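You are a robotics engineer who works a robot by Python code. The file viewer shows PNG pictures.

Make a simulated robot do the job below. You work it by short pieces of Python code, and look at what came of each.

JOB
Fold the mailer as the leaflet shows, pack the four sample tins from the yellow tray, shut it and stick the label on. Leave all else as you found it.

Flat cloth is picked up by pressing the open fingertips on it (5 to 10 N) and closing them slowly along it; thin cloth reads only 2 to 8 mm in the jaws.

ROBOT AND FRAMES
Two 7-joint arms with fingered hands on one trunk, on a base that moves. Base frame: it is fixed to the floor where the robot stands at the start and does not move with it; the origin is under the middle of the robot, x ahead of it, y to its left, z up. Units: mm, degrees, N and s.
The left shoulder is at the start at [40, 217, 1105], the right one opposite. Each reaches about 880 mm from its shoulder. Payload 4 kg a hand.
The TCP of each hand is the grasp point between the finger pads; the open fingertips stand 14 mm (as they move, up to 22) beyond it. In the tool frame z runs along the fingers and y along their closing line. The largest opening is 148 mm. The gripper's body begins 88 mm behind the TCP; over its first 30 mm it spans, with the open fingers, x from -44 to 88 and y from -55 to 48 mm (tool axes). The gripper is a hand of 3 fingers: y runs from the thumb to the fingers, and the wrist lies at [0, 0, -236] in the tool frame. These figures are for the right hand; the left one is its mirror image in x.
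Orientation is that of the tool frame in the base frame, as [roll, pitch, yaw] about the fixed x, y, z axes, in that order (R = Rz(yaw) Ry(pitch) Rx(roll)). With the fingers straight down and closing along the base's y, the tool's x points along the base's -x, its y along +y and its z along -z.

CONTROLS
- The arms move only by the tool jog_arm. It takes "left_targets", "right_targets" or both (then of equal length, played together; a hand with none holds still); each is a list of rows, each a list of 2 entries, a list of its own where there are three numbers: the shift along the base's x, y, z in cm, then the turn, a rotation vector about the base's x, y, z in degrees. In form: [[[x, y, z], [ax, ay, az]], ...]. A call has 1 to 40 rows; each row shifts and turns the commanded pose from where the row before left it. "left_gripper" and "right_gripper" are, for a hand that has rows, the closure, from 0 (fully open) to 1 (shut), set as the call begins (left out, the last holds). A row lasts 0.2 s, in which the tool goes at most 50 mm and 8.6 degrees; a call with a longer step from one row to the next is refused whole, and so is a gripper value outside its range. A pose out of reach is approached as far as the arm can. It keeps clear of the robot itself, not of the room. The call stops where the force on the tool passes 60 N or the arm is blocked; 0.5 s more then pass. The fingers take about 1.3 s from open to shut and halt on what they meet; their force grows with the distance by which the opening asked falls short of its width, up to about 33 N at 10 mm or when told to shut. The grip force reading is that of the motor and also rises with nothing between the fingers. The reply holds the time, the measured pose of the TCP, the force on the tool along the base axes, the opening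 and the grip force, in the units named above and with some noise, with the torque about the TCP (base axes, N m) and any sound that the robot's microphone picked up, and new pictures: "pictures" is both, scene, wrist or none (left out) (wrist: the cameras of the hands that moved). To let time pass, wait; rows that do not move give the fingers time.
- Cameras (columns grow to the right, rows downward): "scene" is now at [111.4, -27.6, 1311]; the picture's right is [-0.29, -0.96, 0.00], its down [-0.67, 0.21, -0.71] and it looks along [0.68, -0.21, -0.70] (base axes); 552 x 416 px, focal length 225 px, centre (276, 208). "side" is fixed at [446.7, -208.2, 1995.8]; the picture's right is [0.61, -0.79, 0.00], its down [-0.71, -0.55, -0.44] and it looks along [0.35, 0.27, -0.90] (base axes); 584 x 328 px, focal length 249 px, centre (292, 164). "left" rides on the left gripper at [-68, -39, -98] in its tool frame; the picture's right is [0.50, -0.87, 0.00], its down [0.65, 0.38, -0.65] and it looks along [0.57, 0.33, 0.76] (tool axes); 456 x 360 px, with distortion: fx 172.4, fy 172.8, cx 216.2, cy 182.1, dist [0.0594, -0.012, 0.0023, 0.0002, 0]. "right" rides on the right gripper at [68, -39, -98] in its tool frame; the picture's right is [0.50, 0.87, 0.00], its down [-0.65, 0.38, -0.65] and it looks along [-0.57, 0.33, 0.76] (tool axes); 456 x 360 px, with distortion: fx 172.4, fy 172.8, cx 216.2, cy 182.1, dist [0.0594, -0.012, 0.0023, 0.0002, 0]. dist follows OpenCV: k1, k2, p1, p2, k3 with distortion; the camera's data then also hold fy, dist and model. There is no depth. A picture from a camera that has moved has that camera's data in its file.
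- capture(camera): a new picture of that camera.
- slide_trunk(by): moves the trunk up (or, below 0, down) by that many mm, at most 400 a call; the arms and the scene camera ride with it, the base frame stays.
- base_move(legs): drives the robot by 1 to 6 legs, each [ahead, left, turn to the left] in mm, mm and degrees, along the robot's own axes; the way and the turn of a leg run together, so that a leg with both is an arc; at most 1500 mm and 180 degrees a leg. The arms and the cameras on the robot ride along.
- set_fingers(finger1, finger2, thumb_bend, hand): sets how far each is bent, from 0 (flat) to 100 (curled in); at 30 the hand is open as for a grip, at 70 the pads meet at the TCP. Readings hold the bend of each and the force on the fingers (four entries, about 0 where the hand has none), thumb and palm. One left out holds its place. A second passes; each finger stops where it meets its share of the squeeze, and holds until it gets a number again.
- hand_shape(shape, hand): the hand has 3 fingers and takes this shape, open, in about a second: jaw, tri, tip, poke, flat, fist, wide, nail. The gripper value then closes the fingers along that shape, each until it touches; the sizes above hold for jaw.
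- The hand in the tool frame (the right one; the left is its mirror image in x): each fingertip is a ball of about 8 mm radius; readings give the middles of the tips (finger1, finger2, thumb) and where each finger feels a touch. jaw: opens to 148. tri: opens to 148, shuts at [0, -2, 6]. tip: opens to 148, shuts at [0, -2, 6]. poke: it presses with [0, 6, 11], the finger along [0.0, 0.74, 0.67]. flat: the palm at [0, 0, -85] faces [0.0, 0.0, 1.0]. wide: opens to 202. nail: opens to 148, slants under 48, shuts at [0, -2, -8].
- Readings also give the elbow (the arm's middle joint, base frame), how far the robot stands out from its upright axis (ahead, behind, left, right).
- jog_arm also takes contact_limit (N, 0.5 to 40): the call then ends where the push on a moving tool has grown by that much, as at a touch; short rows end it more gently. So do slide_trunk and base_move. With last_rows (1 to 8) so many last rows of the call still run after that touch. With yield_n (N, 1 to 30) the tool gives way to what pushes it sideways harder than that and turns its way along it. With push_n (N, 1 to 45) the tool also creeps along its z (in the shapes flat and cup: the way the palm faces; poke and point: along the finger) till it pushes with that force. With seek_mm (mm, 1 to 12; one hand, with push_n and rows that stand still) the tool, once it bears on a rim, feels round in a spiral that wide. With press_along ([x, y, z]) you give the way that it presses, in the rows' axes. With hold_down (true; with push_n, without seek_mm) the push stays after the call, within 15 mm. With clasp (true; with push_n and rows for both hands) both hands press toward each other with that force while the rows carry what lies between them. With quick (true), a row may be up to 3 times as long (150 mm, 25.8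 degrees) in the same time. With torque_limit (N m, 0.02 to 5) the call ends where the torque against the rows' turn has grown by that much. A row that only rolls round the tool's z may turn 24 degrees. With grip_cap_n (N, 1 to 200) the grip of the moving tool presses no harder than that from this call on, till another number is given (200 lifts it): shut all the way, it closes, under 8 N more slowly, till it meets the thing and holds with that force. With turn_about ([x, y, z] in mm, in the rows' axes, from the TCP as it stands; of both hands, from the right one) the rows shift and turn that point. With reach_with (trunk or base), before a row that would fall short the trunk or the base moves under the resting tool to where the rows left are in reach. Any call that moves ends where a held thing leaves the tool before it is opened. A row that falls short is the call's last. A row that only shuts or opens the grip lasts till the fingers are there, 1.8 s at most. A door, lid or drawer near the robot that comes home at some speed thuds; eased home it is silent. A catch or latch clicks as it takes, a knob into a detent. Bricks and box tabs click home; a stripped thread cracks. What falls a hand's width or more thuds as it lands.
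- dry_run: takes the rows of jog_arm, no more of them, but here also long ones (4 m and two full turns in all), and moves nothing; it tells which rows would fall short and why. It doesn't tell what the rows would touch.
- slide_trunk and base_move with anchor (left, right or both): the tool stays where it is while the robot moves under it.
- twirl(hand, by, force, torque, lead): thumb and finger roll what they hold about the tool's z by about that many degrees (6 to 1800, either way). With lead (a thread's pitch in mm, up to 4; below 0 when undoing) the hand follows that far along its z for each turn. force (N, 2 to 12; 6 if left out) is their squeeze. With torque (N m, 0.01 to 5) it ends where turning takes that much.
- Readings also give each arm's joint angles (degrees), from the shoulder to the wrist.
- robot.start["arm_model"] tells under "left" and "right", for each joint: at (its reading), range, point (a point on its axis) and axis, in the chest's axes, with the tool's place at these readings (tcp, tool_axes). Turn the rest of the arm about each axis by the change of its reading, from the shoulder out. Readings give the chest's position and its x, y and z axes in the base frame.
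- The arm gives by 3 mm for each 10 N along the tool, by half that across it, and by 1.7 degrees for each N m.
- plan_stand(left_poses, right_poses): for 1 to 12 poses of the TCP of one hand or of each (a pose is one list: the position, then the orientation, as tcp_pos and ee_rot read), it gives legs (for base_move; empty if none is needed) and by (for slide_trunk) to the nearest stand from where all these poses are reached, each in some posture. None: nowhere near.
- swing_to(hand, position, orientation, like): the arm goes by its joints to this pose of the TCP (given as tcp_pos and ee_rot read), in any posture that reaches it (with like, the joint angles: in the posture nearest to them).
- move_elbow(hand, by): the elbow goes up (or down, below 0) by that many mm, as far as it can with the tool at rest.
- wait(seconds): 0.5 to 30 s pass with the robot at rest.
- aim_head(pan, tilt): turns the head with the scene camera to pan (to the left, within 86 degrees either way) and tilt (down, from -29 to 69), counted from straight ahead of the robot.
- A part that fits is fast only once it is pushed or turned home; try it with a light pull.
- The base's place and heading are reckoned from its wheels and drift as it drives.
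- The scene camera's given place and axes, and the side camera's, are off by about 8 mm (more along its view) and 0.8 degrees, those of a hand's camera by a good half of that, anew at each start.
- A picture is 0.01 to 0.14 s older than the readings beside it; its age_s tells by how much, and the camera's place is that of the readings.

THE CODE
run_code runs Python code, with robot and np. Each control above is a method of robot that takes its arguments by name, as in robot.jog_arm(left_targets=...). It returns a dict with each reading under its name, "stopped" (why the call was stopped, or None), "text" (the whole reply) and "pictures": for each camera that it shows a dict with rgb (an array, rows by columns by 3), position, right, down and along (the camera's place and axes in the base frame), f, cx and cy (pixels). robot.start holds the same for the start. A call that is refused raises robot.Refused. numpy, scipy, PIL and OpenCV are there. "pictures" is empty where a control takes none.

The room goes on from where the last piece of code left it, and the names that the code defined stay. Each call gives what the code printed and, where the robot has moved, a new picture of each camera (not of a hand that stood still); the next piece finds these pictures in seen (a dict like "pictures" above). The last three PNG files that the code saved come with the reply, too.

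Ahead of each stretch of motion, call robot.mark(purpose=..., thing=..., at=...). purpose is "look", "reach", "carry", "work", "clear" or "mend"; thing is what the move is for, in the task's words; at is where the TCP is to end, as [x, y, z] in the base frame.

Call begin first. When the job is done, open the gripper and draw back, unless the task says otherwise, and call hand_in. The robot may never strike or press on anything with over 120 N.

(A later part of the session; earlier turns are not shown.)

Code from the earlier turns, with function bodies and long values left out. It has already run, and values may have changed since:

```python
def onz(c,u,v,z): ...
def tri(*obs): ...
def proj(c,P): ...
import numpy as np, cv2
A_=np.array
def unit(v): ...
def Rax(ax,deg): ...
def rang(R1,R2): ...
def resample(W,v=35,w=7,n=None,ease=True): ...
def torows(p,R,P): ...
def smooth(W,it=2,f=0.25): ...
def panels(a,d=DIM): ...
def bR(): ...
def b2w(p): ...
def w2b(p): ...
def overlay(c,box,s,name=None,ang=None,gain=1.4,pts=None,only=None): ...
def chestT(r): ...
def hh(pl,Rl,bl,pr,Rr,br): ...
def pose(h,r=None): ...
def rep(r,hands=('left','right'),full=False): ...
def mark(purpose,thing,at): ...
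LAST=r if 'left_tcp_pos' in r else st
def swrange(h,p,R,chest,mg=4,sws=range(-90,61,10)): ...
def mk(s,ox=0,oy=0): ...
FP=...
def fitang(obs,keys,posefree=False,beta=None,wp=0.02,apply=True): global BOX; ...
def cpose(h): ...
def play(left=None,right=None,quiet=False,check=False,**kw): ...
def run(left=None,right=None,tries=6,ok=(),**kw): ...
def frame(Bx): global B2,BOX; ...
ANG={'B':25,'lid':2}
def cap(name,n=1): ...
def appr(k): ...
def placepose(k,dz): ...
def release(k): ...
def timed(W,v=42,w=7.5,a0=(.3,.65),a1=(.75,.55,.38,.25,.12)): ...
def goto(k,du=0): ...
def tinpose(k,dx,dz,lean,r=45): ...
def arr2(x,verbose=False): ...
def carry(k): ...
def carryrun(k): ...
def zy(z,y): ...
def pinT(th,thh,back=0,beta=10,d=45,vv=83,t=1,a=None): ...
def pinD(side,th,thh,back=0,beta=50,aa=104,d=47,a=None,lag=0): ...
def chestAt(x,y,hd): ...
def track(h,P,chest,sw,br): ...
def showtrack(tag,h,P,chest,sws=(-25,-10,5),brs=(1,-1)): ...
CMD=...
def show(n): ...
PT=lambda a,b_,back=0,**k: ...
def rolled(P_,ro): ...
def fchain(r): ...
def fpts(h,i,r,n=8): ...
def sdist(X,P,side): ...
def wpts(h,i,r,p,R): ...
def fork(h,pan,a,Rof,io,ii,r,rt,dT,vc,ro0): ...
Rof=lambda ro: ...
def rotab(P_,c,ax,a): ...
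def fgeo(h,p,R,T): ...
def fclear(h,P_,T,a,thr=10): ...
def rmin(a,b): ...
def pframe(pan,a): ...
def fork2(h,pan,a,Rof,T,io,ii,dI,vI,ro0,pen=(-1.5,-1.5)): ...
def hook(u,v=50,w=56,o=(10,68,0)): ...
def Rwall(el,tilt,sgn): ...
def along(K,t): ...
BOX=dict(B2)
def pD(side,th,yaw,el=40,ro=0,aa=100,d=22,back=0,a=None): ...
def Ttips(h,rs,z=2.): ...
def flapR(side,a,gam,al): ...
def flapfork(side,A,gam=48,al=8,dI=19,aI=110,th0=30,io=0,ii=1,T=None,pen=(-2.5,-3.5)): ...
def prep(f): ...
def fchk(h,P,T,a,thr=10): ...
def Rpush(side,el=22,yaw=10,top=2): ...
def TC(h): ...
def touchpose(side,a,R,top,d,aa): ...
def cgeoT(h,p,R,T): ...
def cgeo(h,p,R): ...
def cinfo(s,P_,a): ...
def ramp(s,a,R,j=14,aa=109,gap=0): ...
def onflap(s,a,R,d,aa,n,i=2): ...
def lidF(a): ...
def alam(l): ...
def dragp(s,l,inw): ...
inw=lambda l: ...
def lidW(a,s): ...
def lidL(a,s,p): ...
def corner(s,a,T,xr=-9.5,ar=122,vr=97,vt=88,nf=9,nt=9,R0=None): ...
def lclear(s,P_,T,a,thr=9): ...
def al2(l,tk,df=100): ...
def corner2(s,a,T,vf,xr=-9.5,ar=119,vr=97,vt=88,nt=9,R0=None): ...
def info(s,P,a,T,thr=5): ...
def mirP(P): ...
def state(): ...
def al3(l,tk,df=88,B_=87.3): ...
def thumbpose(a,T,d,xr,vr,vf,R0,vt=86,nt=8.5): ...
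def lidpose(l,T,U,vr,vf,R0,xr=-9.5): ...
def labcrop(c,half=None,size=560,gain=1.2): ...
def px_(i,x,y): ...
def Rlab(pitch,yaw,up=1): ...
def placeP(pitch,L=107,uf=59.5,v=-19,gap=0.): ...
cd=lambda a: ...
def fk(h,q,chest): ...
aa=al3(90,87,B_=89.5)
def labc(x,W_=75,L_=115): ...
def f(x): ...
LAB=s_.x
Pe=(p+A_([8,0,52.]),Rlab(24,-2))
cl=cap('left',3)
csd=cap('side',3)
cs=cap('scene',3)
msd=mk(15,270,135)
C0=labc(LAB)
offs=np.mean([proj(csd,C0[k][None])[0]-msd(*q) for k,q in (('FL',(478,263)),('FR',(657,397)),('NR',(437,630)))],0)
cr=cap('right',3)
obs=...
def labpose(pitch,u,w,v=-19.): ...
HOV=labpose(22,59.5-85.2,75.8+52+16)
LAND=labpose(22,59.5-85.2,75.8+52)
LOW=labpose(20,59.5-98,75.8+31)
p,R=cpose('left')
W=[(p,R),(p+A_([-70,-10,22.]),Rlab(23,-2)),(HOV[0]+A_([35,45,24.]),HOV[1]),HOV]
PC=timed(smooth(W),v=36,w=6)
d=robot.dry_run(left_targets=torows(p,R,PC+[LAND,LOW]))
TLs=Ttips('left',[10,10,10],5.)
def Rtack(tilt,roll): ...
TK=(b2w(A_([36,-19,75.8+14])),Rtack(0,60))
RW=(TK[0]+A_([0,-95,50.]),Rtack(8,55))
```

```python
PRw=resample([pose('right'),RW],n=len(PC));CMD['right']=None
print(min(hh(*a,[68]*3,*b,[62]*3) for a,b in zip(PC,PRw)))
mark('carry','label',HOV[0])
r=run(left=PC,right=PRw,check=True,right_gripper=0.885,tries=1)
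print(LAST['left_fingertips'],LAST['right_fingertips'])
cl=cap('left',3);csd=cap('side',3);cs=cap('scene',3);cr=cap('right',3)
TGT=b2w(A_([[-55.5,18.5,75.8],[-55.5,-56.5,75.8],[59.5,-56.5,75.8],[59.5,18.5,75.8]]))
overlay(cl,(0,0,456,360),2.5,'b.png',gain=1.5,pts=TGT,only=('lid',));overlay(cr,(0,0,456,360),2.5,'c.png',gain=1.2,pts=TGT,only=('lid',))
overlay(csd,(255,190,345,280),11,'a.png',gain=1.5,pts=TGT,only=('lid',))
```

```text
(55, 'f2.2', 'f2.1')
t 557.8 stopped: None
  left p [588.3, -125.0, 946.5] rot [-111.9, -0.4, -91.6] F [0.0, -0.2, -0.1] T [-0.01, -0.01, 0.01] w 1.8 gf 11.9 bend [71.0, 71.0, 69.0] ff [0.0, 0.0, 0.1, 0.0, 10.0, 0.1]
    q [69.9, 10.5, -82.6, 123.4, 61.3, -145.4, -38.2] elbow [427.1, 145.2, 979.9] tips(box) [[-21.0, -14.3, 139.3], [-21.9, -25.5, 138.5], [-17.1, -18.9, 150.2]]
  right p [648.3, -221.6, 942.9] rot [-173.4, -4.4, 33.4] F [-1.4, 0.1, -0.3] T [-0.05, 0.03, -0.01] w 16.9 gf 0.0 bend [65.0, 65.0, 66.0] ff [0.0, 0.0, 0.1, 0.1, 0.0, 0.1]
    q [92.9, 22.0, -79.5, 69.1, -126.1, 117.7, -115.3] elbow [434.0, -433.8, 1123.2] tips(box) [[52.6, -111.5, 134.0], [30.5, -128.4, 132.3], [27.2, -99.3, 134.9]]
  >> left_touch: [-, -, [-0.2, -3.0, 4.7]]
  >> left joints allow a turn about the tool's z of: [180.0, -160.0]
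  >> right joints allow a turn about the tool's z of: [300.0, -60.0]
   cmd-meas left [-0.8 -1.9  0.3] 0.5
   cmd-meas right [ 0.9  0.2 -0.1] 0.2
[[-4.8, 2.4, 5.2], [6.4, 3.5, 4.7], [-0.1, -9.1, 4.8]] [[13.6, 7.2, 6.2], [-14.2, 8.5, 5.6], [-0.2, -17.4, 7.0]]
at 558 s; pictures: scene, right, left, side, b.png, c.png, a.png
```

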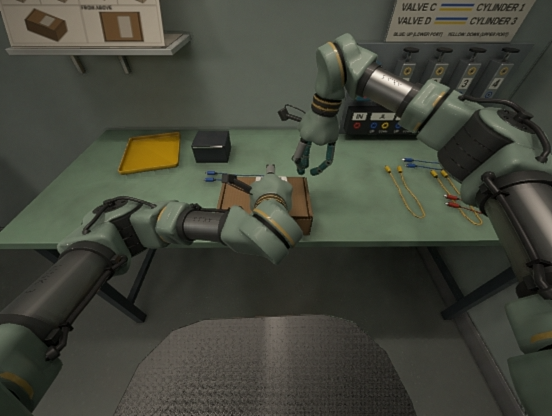

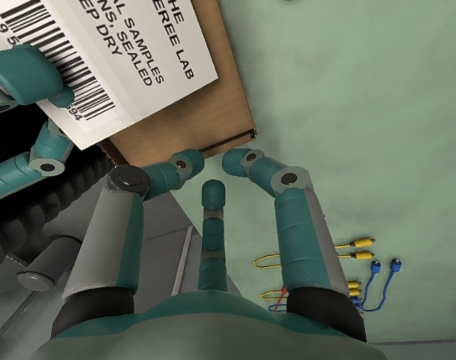

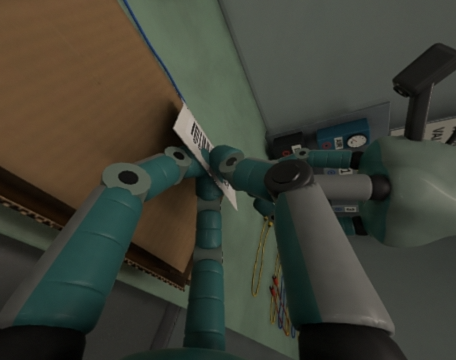

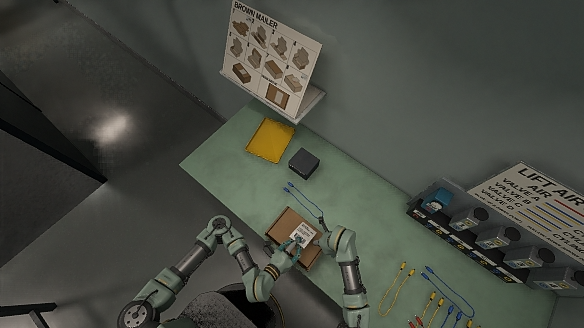

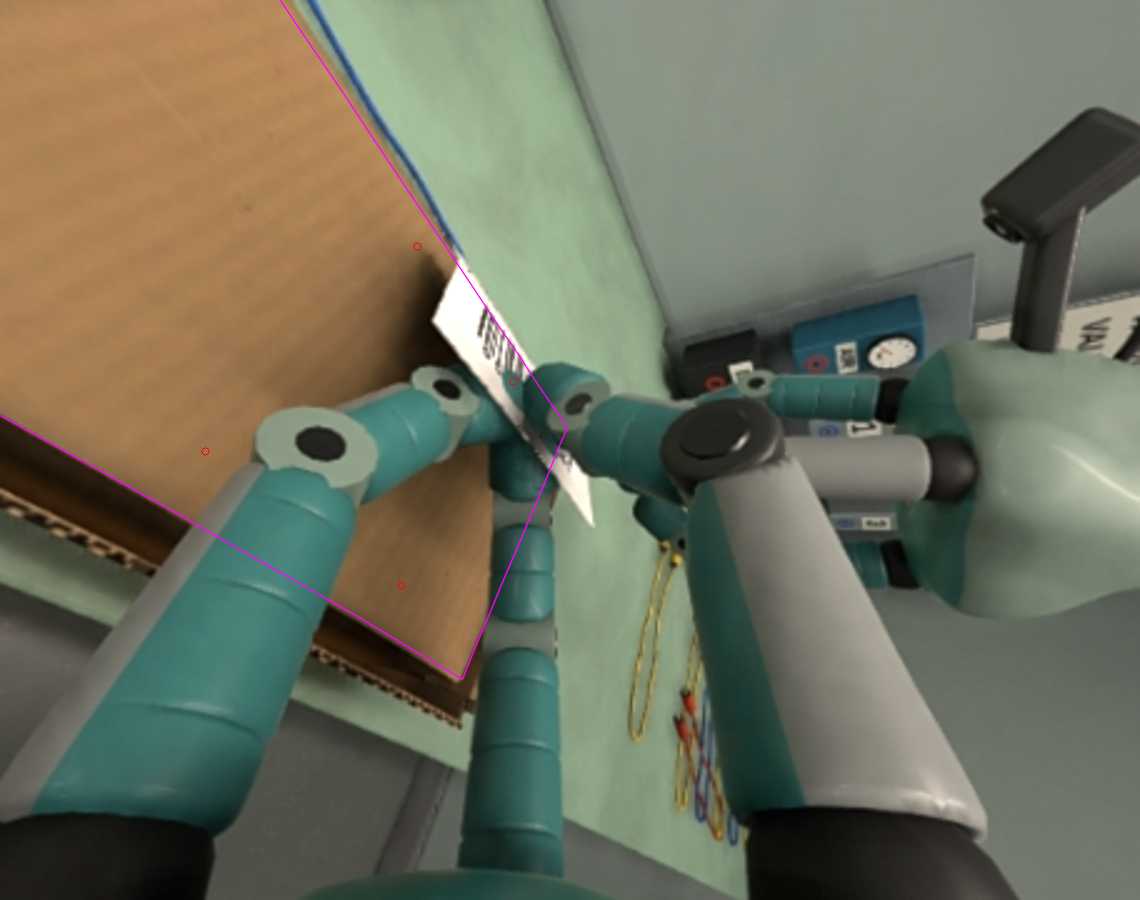

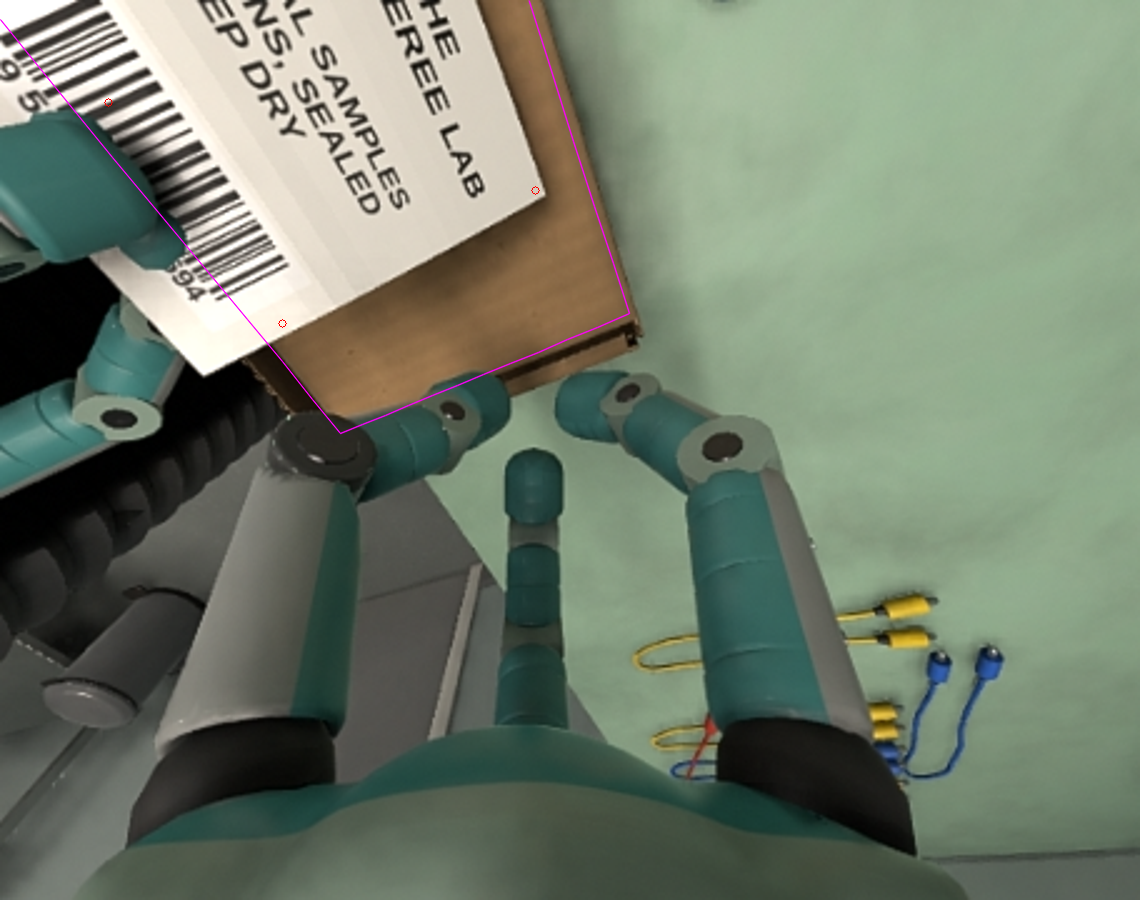

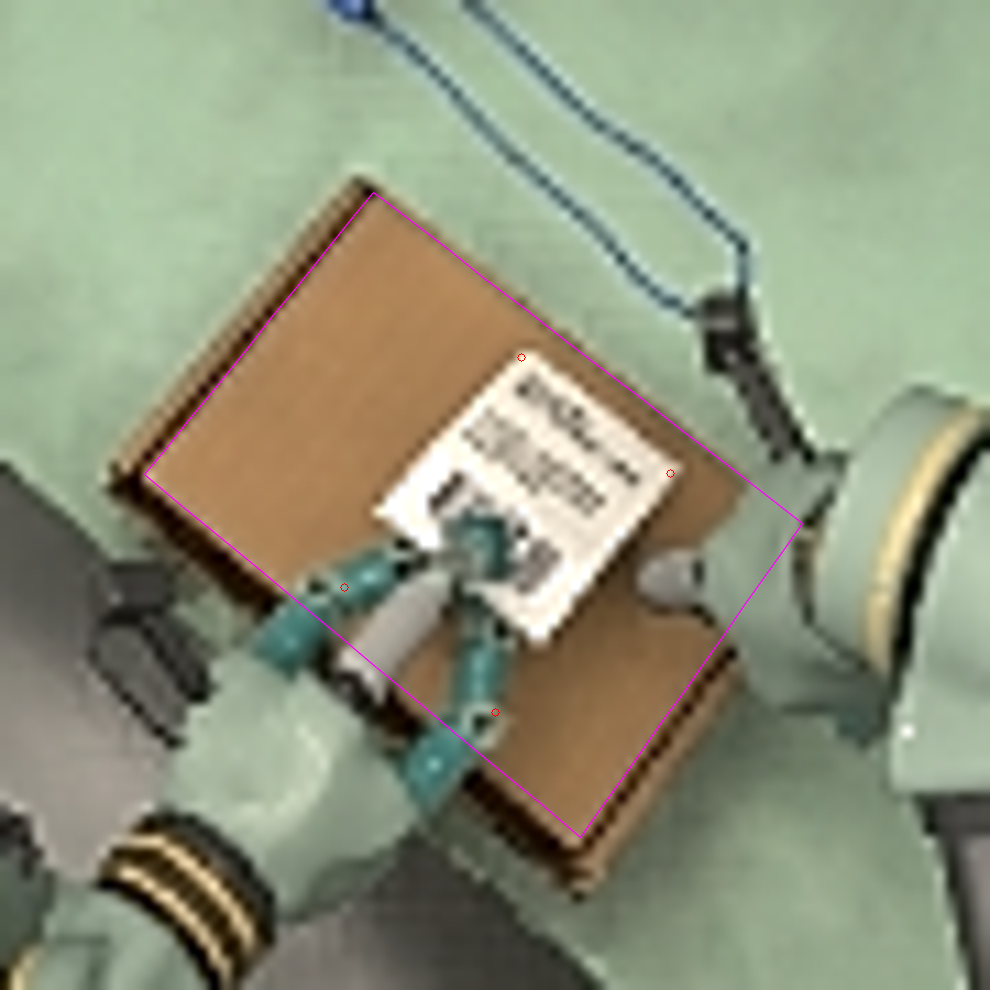

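```python
m11=mk(11,255,190);p,R=pose('left')
for k,obs_ in (('FR',[(cr,*mk(2.5)(546,196)),(csd,*m11(682,468))]),('NR',[(cr,*mk(2.5)(205,376)),(cl,*mk(2.5)(594,527))]),('NL',[(cl,*mk(2.5)(432,321)),(csd,*m11(374,513))])):
    X,e=tri(*obs_);print(k,w2b(X).round(1),e,'tool',(R.T@(X-p)).round(1))
for w in (88,92,96): print(w,w2b(onz(cr,*mk(2.5)(546,196),803+w)).round(1),w2b(onz(csd,*m11(682,468),803+w)).round(1),w2b(onz(csd,*m11(527,348),803+w)).round(1))
print('lid rear right by right cam',w2b(onz(cr,*mk(2.5)(636,318),803+76)).round(1), 'edge',w2b(onz(cr,*mk(2.5)(540,0),803+76)).round(1))
overlay(cr,(0,0,260,180),4.4,'c.png',ang=False,gain=0.9)
```

```text
FR [ 62.6 -59.4  82.2] [0.0, 0.0] tool [ 39.5  24.4 104.3]
NR [-30.3 -58.5 148.9] [0.2, 0.2] tool [39.6 -2.8 -6.7]
NL [-35.   18.7 152.2] [1.2, 1.2] tool [-37.7  -4.4 -12.9]
88 [ 62.9 -59.2  88. ] [ 61.4 -59.6  88. ] [61.3 17.3 88. ]
92 [ 63.1 -59.1  92. ] [ 60.6 -59.7  92. ] [60.4 16.9 92. ]
96 [ 63.4 -59.   96. ] [ 59.7 -59.9  96. ] [59.6 16.4 96. ]
lid rear right by right cam [  78.2 -111.4   76. ] edge [ 79.2 -17.1  76. ]
at 558 s; pictures: c.png
```

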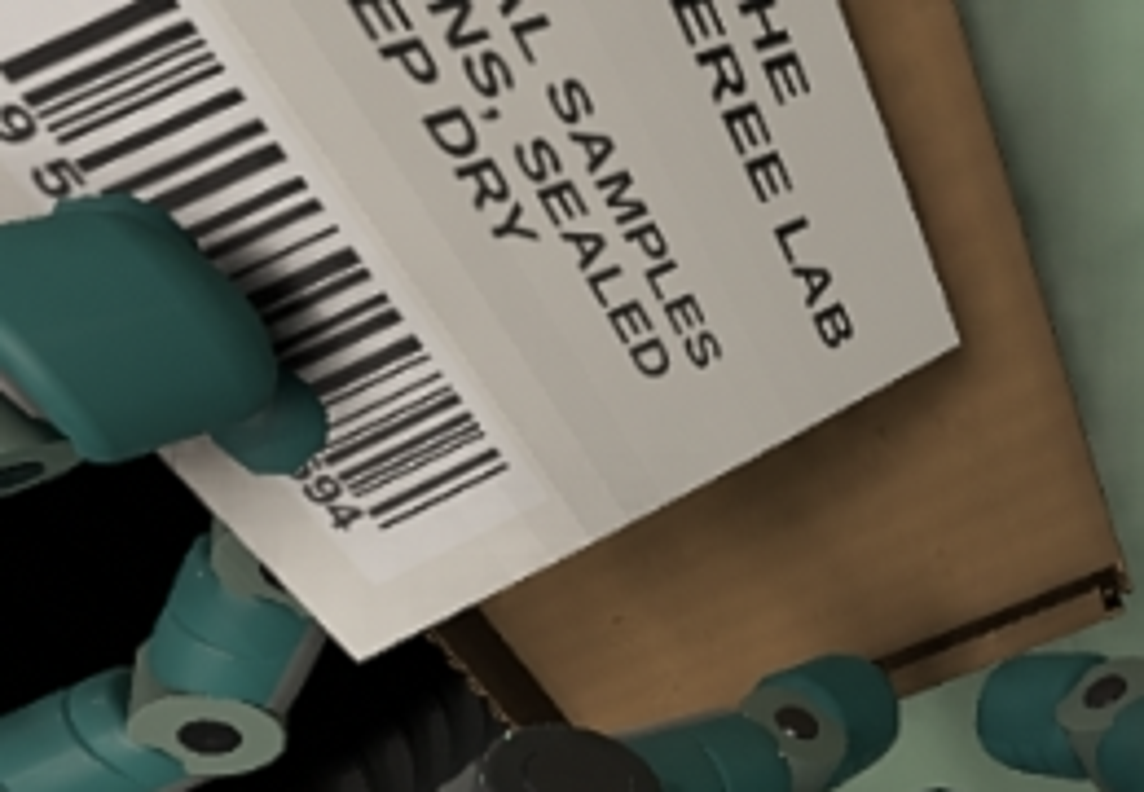

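```python
LAND=labpose(22,59.5-85.7,75.8+52);MID=labpose(21,59.5-93.5,75.8+41);LOW=labpose(20,59.5-98,75.8+30)
PL_=resample([cpose('left'),LAND],n=3,ease=False)+resample([LAND,MID,LOW],n=5,ease=False)
TKup=(TK[0]+A_([0,0,22.]),TK[1])
PR_=[RW]*2+resample(smooth([RW,(TKup[0]+A_([0,-15,22.]),TK[1]),TKup]),n=6)
print([hh(*a,[68]*3,*b,[65]*3)[0] for a,b in zip(PL_,PR_)])
mark('carry','label',LOW[0])
r=run(left=PL_,right=PR_,check=True,tries=1)
cl=cap('left',3);csd=cap('side',3);cr=cap('right',3)
overlay(cl,(0,0,456,360),2.5,'b.png',gain=1.5,pts=TGT,only=('lid',));overlay(cr,(0,0,456,360),2.5,'c.png',gain=1.0,pts=TGT,only=('lid',))
overlay(csd,(255,190,345,280),11,'a.png',gain=1.5,pts=TGT,only=('lid',))
```

```text
[58, 61, 54, 42, 35, 33, 36, 38]
t 560.6 stopped: None
  left p [574.7, -125.1, 907.9] rot [-110.0, -0.3, -91.6] F [-1.2, -0.1, 0.5] T [-0.03, 0.01, 0.01] w 1.8 gf 11.9 bend [71.0, 71.0, 69.0] ff [0.0, 0.0, 0.1, 0.0, 10.0, 0.0]
    q [65.9, 10.8, -88.6, 123.4, 52.5, -144.1, -36.3] elbow [419.6, 151.1, 953.8] tips(box) [[-34.4, -14.7, 100.8], [-35.3, -25.9, 100.0], [-30.9, -19.4, 111.8]]
  right p [649.5, -128.6, 913.1] rot [-179.9, 0.3, 28.8] F [0.0, -0.7, 0.1] T [0.02, 0.02, 0.01] w 16.9 gf 0.0 bend [65.0, 65.0, 66.0] ff [0.1, 0.0, 0.1, 0.0, 0.0, 0.0]
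    q [92.6, 5.2, -83.9, 57.2, -131.8, 119.4, -107.3] elbow [450.3, -326.4, 1121.4] tips(box) [[51.7, -20.6, 103.8], [28.3, -35.7, 104.6], [27.4, -6.3, 103.1]]
  >> left_touch: [-, -, [-0.5, -3.7, 5.0]]
  >> left joints allow a turn about the tool's z of: [180.0, -150.0]
  >> right joints allow a turn about the tool's z of: [290.0, -70.0]
   cmd-meas left [-0.  -1.5  0.9] 0.4
   cmd-meas right [-0.3  2.2  1.7] 0.3
at 561 s; pictures: scene, right, left, side, b.png, c.png, a.png
```

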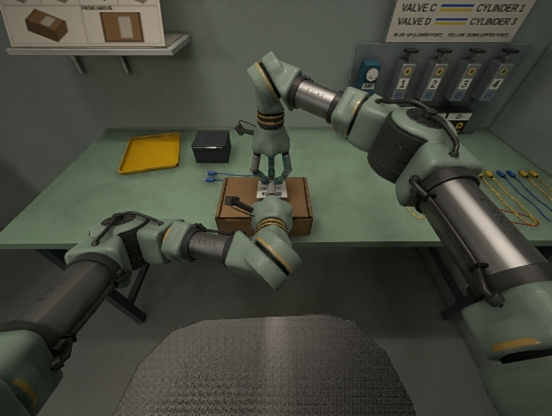

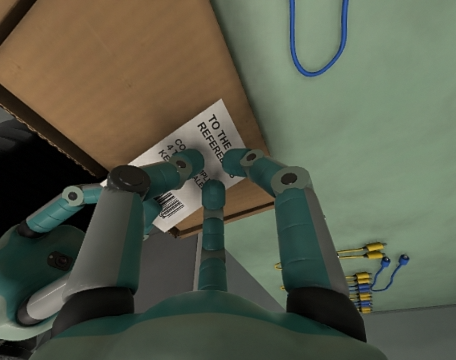

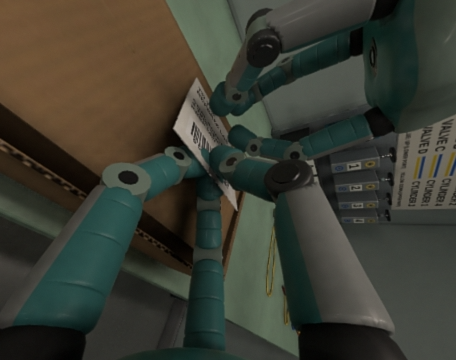

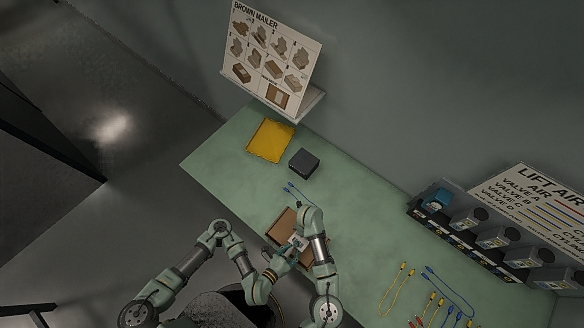

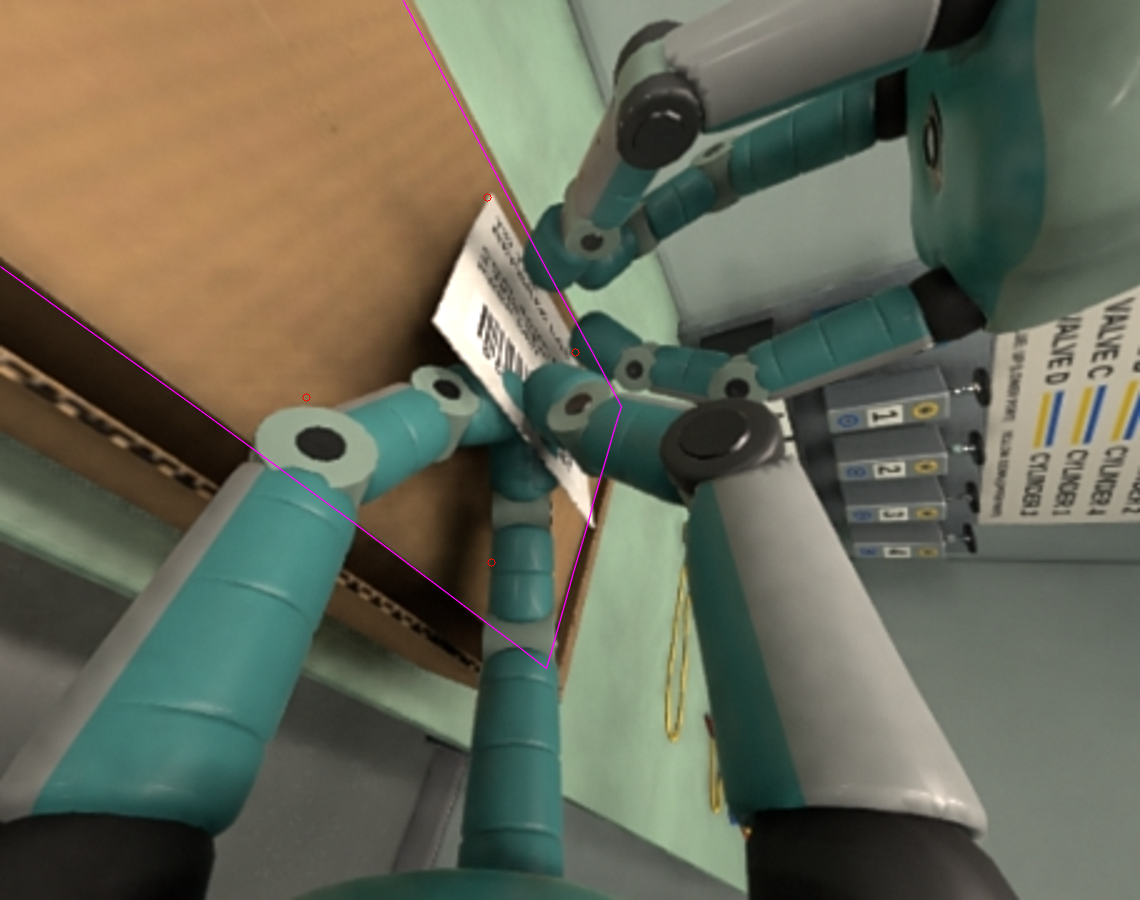

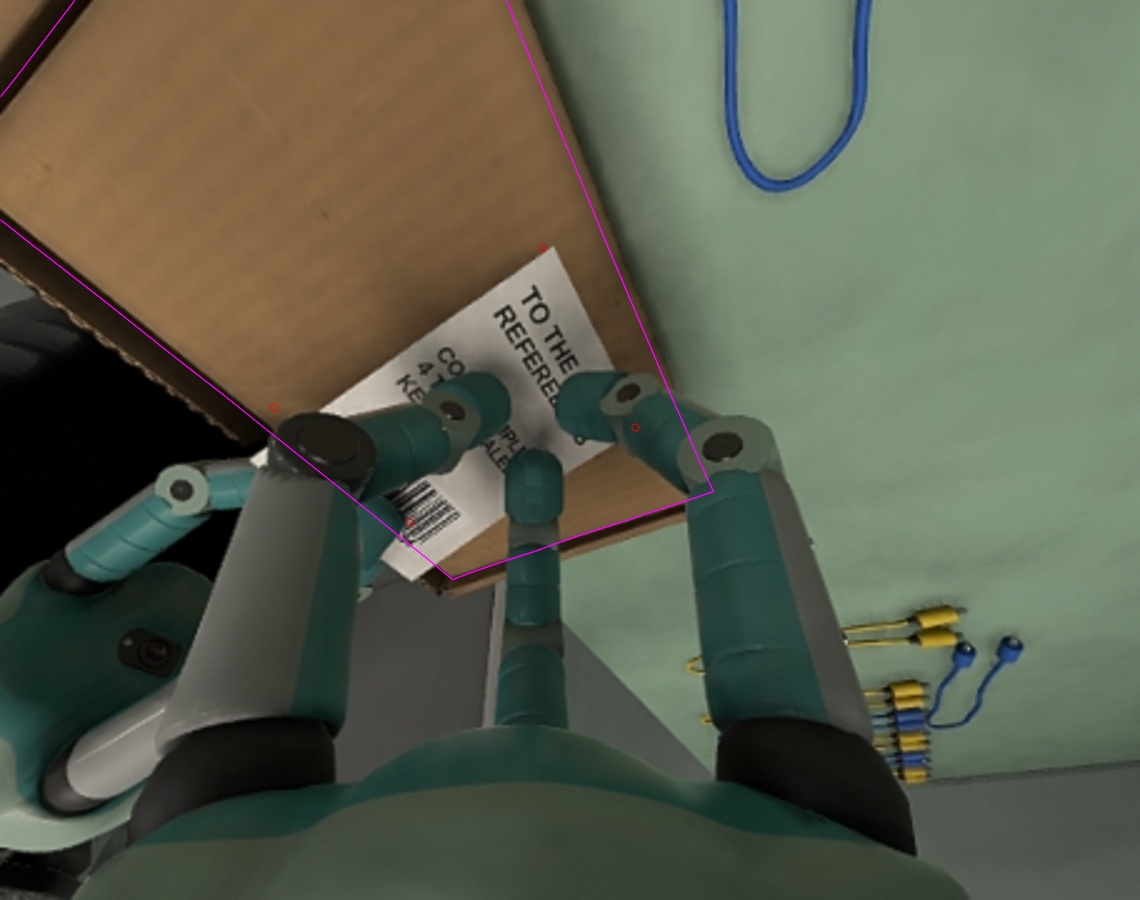

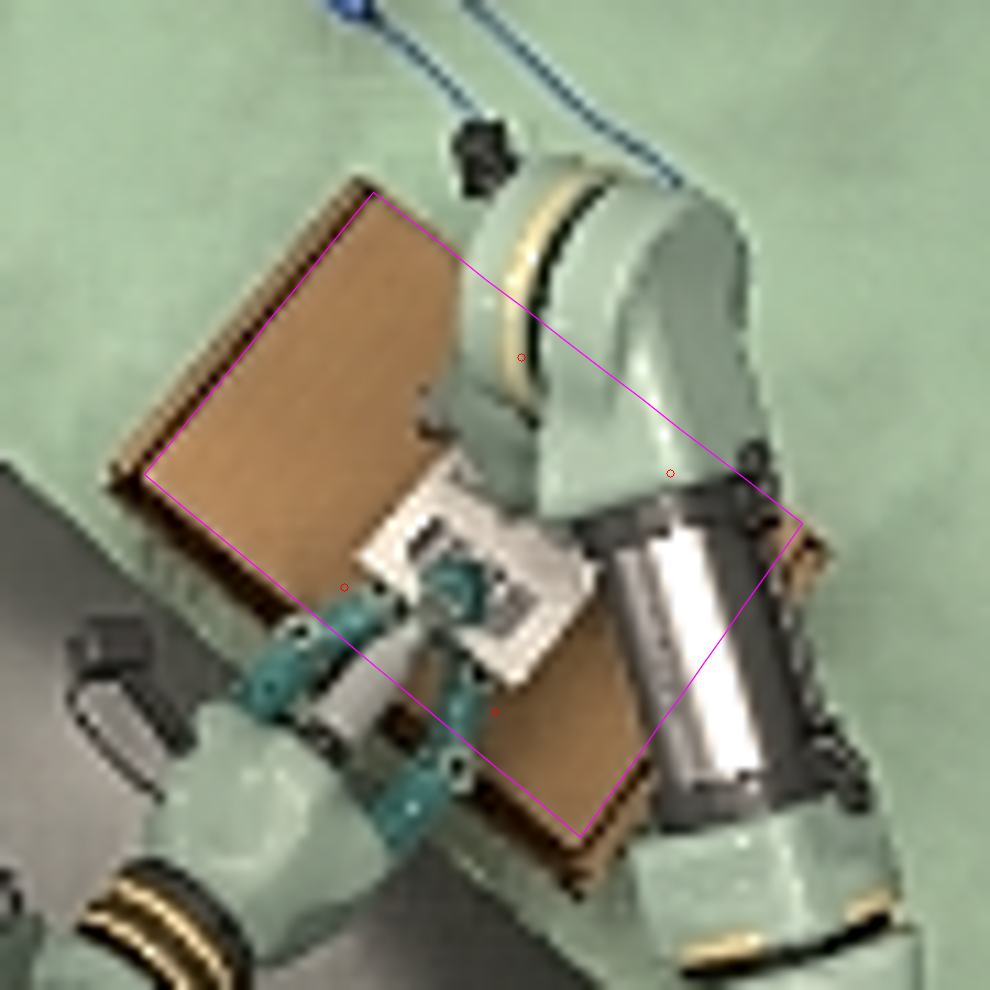

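```python
p,R=cpose('right');Pe=(p+A_([1,1.5,-27.]),R)
mark('work','label',Pe[0]+[0,0,5])
r=play(right=resample([(p,R),Pe],n=7,ease=False),contact_limit=5)
rep(r,['left'])
cl=cap('left',3);cr=cap('right',3)
overlay(cl,(0,0,456,360),2.5,'b.png',gain=1.5,pts=TGT,only=('lid',));overlay(cr,(0,0,456,360),2.5,'c.png',gain=1.0,pts=TGT,only=('lid',))
```

```text
t 562.7 stopped: stopped in row 7 (right hand): the force on the tool changed by as much as was asked; the commanded pose now lies on the row's line, as far along as the tool got
  right p [649.4, -126.2, 891.3] rot [-179.9, 0.2, 28.9] F [0.8, 0.3, 2.5] T [-0.02, -0.01, 0.01] w 17.2 gf 0.1 bend [66.0, 65.0, 66.0] ff [2.1, 0.1, 0.0, 0.0, 0.1, 0.0]
    q [90.4, 5.3, -84.1, 57.8, -132.1, 117.1, -105.7] elbow [454.1, -327.9, 1108.8] tips(box) [[51.6, -18.2, 82.0], [28.6, -33.4, 82.2], [27.2, -3.9, 81.3]]
  >> left_touch: [-, -, [-0.7, -3.0, 4.4]]
  >> right_touch: [[12.5, 7.6, 15.2], -, -]
  >> right joints allow a turn about the tool's z of: [290.0, -70.0]
  >> stopped in row 7 (right hand): the force on the tool changed by as much as was asked; the commanded pose now lies on the row's line, as far along as the tool got
t 562.7 stopped: stopped in row 7 (right hand): the force on the tool changed by as much as was asked; the commanded pose now lies on the row's line, as far along as the tool got
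  left p [574.9, -125.0, 908.0] rot [-110.0, -0.3, -91.6] F [0.7, 0.1, -0.1] T [0.0, 0.05, 0.03] w 1.8 gf 11.6 bend [71.0, 71.0, 69.0] ff [0.0, 0.0, 0.0, 0.1, 10.0, 0.1]
    q [65.9, 10.8, -88.7, 123.4, 52.5, -144.0, -36.3] elbow [419.6, 151.1, 953.8] tips(box) [[-34.2, -14.6, 100.9], [-35.1, -25.8, 100.1], [-30.7, -19.3, 111.9]]
  >> left_touch: [-, -, [-0.7, -3.0, 4.4]]
  >> right_touch: [[12.5, 7.6, 15.2], -, -]
  >> right joints allow a turn about the tool's z of: [290.0, -70.0]
  >> stopped in row 7 (right hand): the force on the tool changed by as much as was asked; the commanded pose now lies on the row's line, as far along as the tool got
at 563 s; pictures: scene, right, side, b.png, c.png
```

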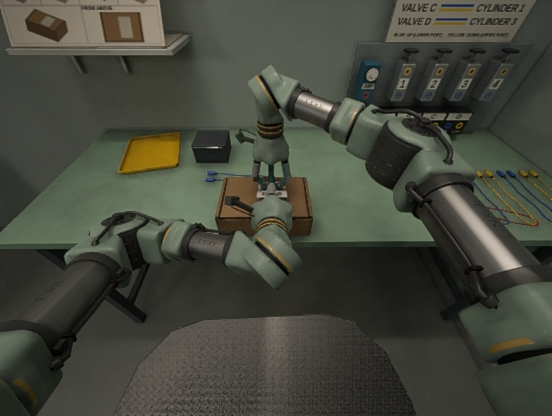

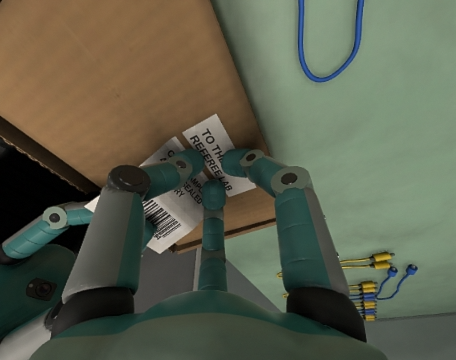

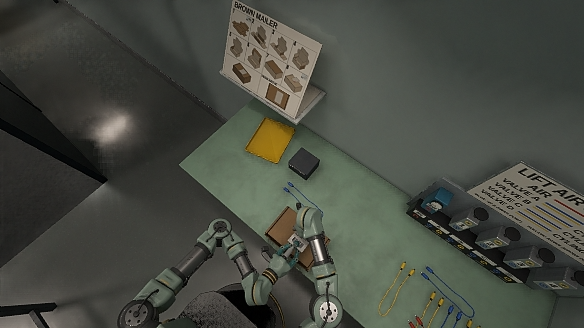

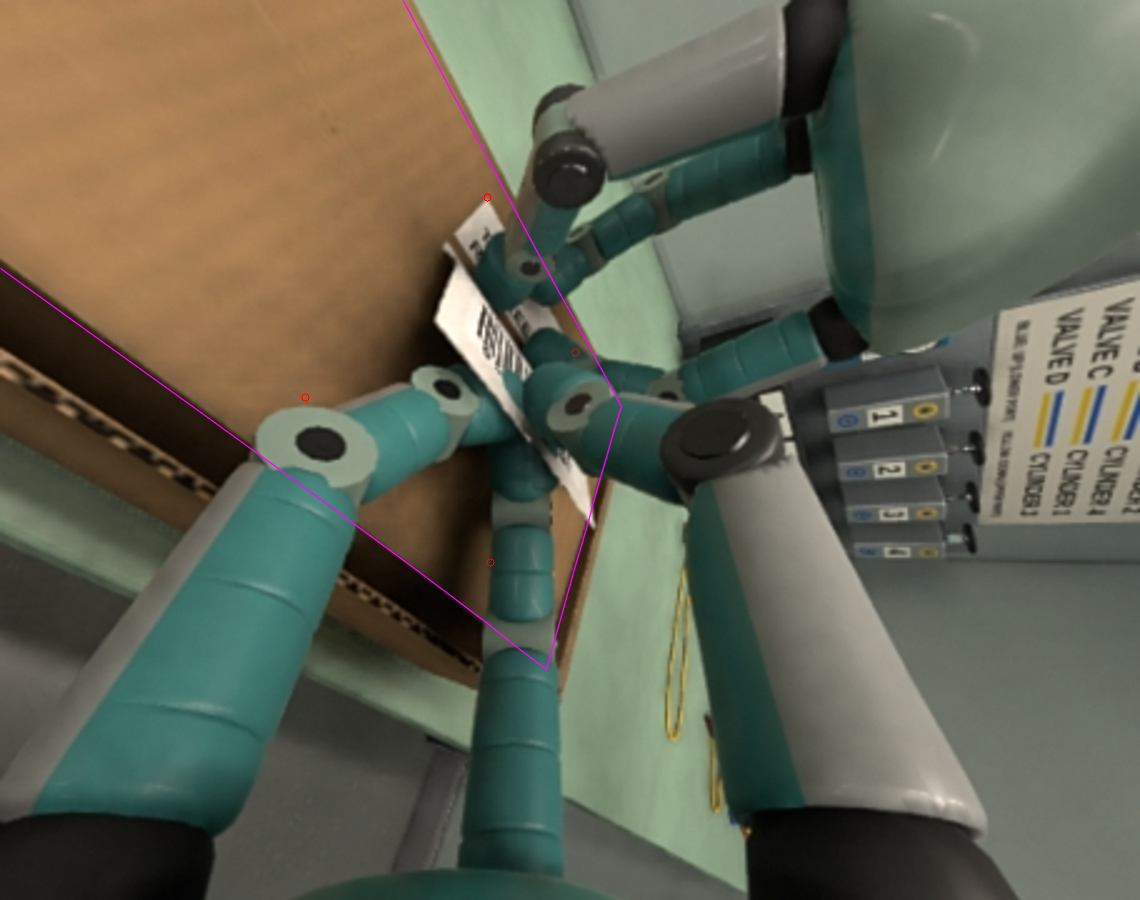

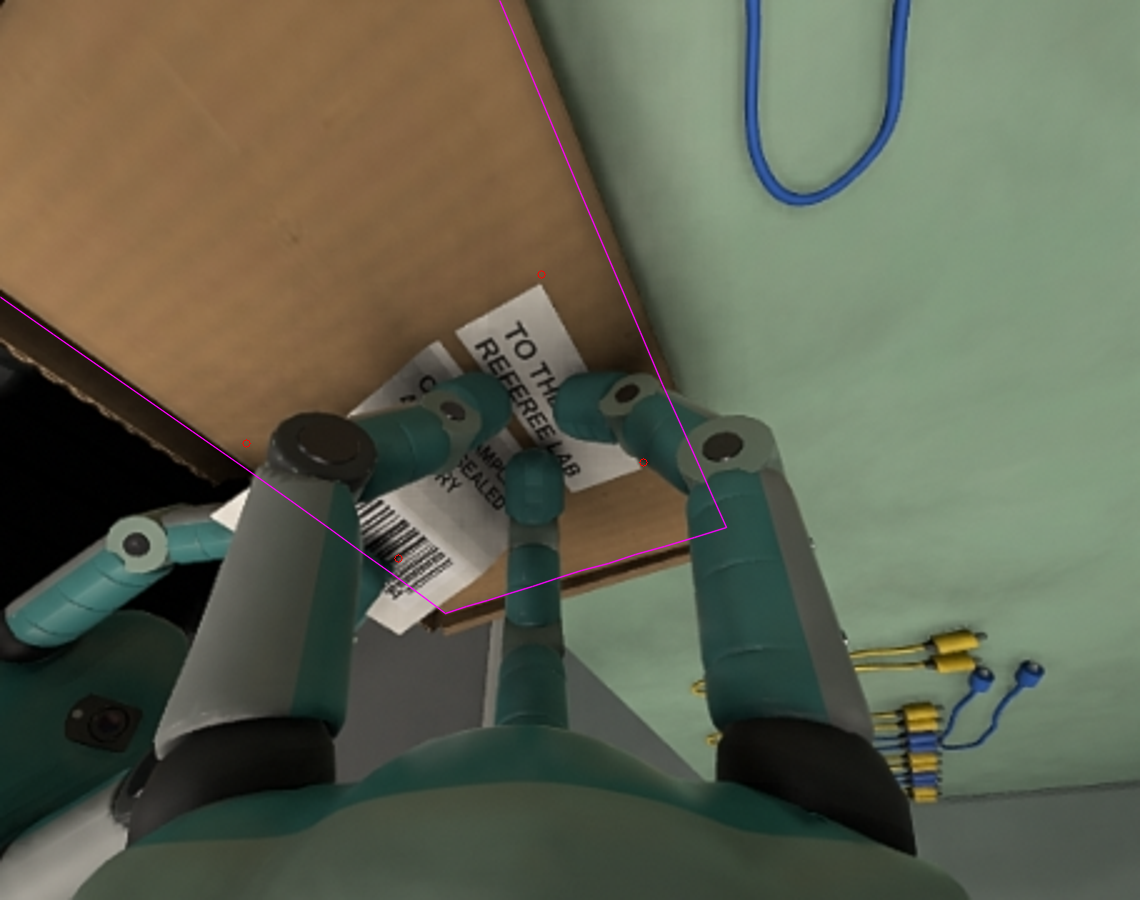

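```python
p,R=cpose('left');ub=bR()[:,0]
P1=(p-ub*30+[0,0,1],R);P2=(p-ub*48+[0,25,22.],Rlab(21,-8))
d=robot.dry_run(left_targets=torows(p,R,[(p,R)]*3+resample([(p,R),P1],n=4,ease=False)+resample([P1,P2],n=3,ease=False)));print(d['text'].split('\n')[0])
mark('clear','label',P2[0])
r=run(left=[(p,R)]*3+resample([(p,R),P1],n=4,ease=False)+resample([P1,P2],n=3,ease=False),check=True,left_gripper=0.78,contact_limit=4)
rep(r,['right'])
cl=cap('left',3);cr=cap('right',3);cs=cap('scene',3)
overlay(cl,(0,0,456,360),2.5,'b.png',gain=1.5,pts=TGT,only=('lid',));overlay(cr,(0,0,456,360),2.5,'c.png',gain=1.0,pts=TGT,only=('lid',))
```

```text
every row is in reach
t 567.5 stopped: None
  left p [528.2, -98.8, 930.2] rot [-111.1, -0.5, -97.8] F [-0.2, -0.2, -1.5] T [0.01, -0.01, 0.02] w 33.8 gf 0.1 bend [61.0, 61.0, 61.0] ff [0.1, 0.0, 0.0, 0.0, 0.0, 0.1]
    q [62.2, 15.9, -83.5, 138.6, 59.2, -152.3, -37.4] elbow [405.5, 179.7, 937.6] tips(box) [[-83.3, 26.1, 114.2], [-87.0, -15.4, 114.0], [-71.4, 4.4, 146.6]]
  >> right_touch: [[13.9, 7.1, 15.6], -, -]
  >> left joints allow a turn about the tool's z of: [190.0, -140.0]
   cmd-meas left [-1.5 -1.7  0.6] 0.5
t 567.5 stopped: None
  right p [649.1, -125.8, 891.5] rot [-179.9, 0.3, 28.8] F [-0.8, 0.4, 0.6] T [-0.03, 0.0, -0.01] w 17.2 gf 0.0 bend [65.0, 65.0, 66.0] ff [1.5, 0.0, 0.1, 0.0, 0.0, 0.0]
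    q [90.4, 5.2, -84.2, 57.6, -132.1, 117.1, -105.8] elbow [450.1, -327.9, 1108.0] tips(box) [[53.5, -17.2, 82.0], [28.3, -33.0, 82.5], [27.0, -3.5, 81.5]]
  >> right_touch: [[13.9, 7.1, 15.6], -, -]
  >> left joints allow a turn about the tool's z of: [190.0, -140.0]
at 567 s; pictures: scene, left, side, b.png, c.png
```

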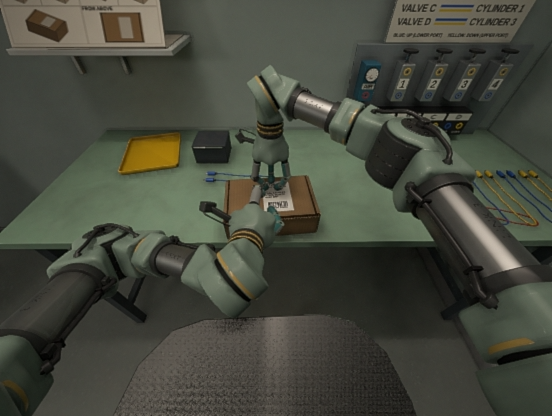

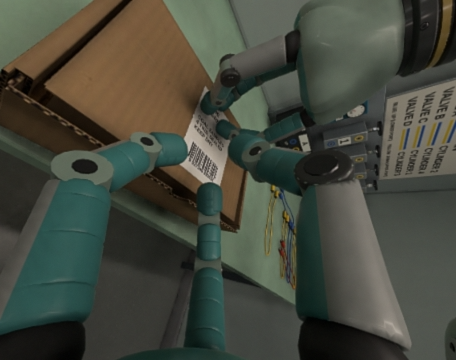

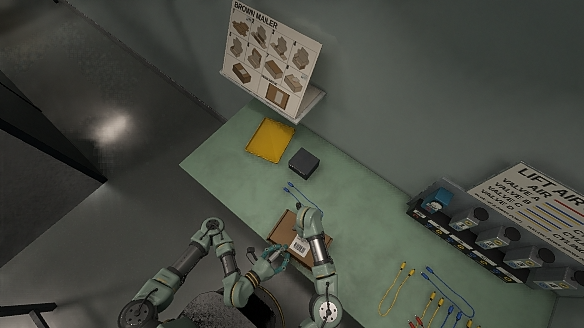

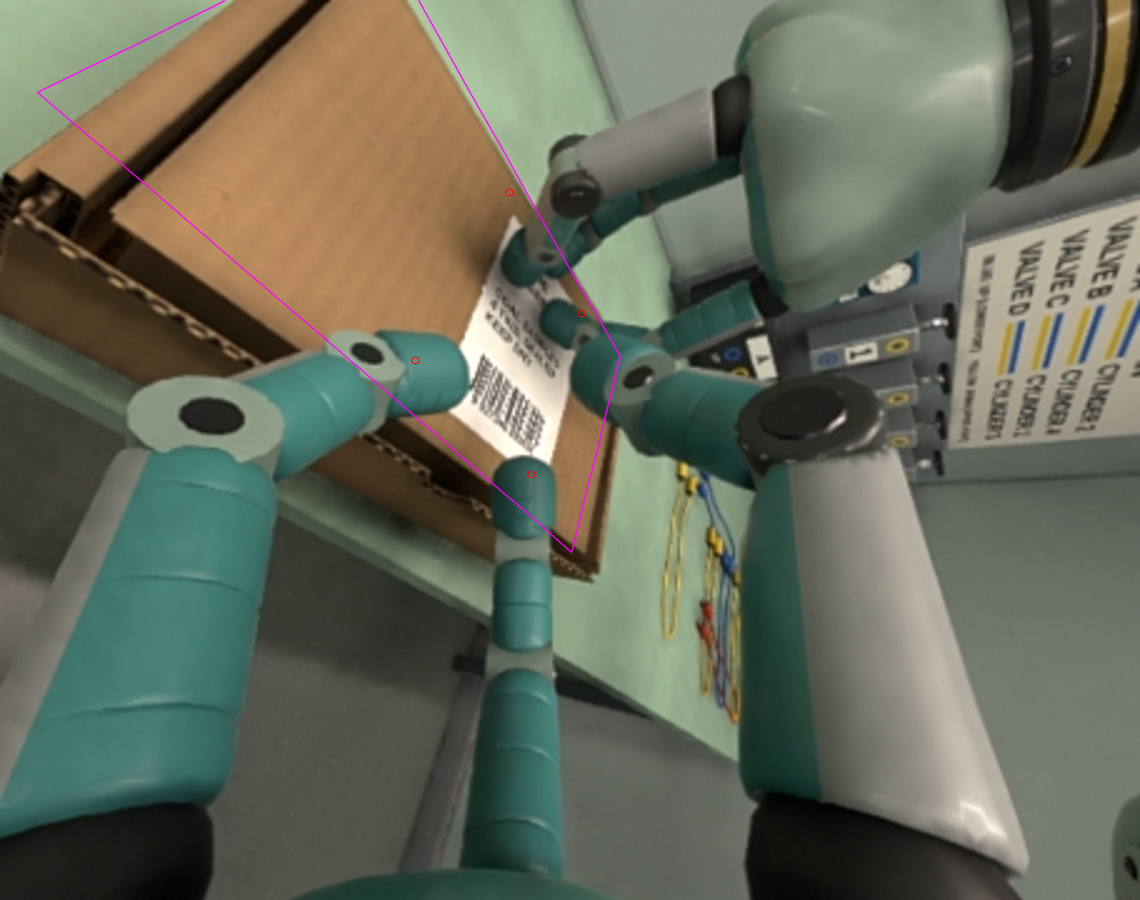

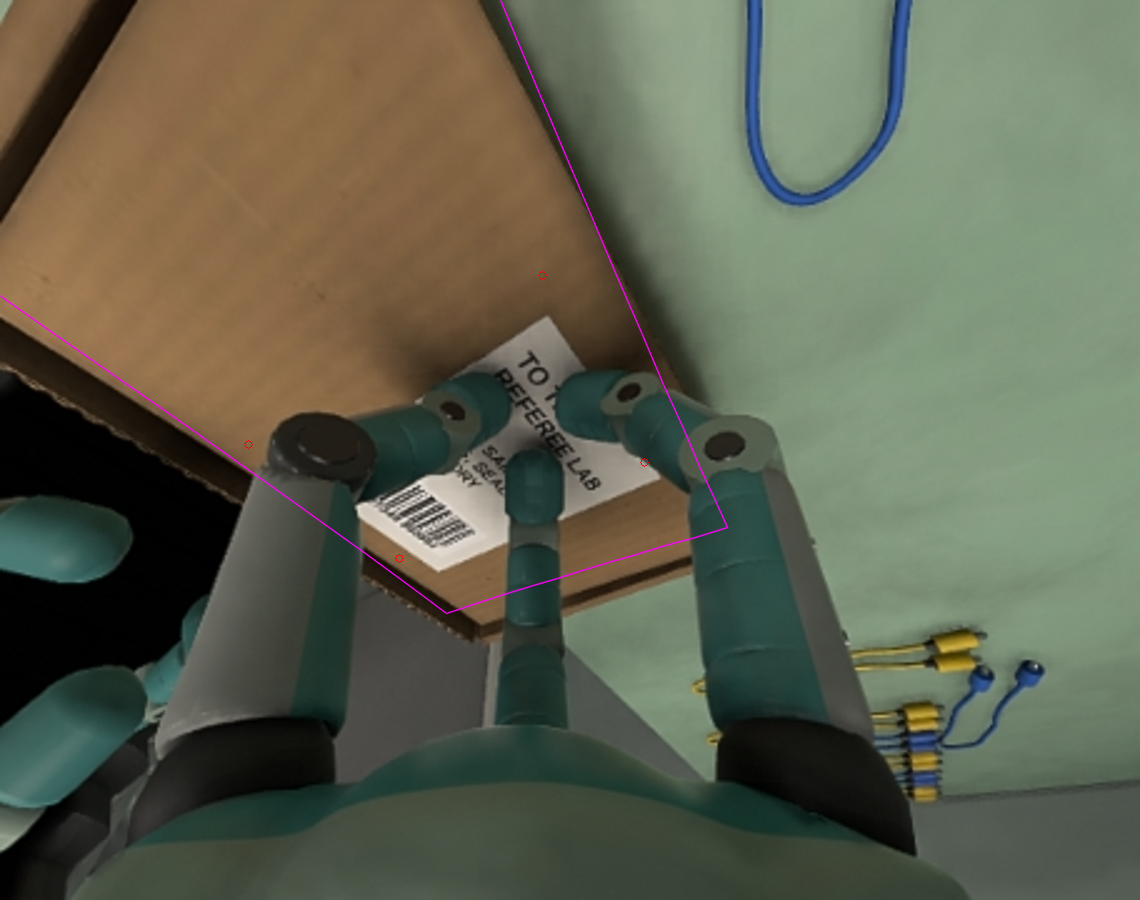

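```python
csd=cap('side',3)
overlay(cs,(205,160,335,250),8.6,'a.png',ang=False,gain=1.6)
overlay(csd,(255,190,345,280),11,'b.png',ang=False,gain=1.5)
overlay(cr,(0,0,300,270),3.8,'c.png',ang=False,gain=1.2)
```

```text
at 567 s; pictures: a.png, b.png, c.png
```

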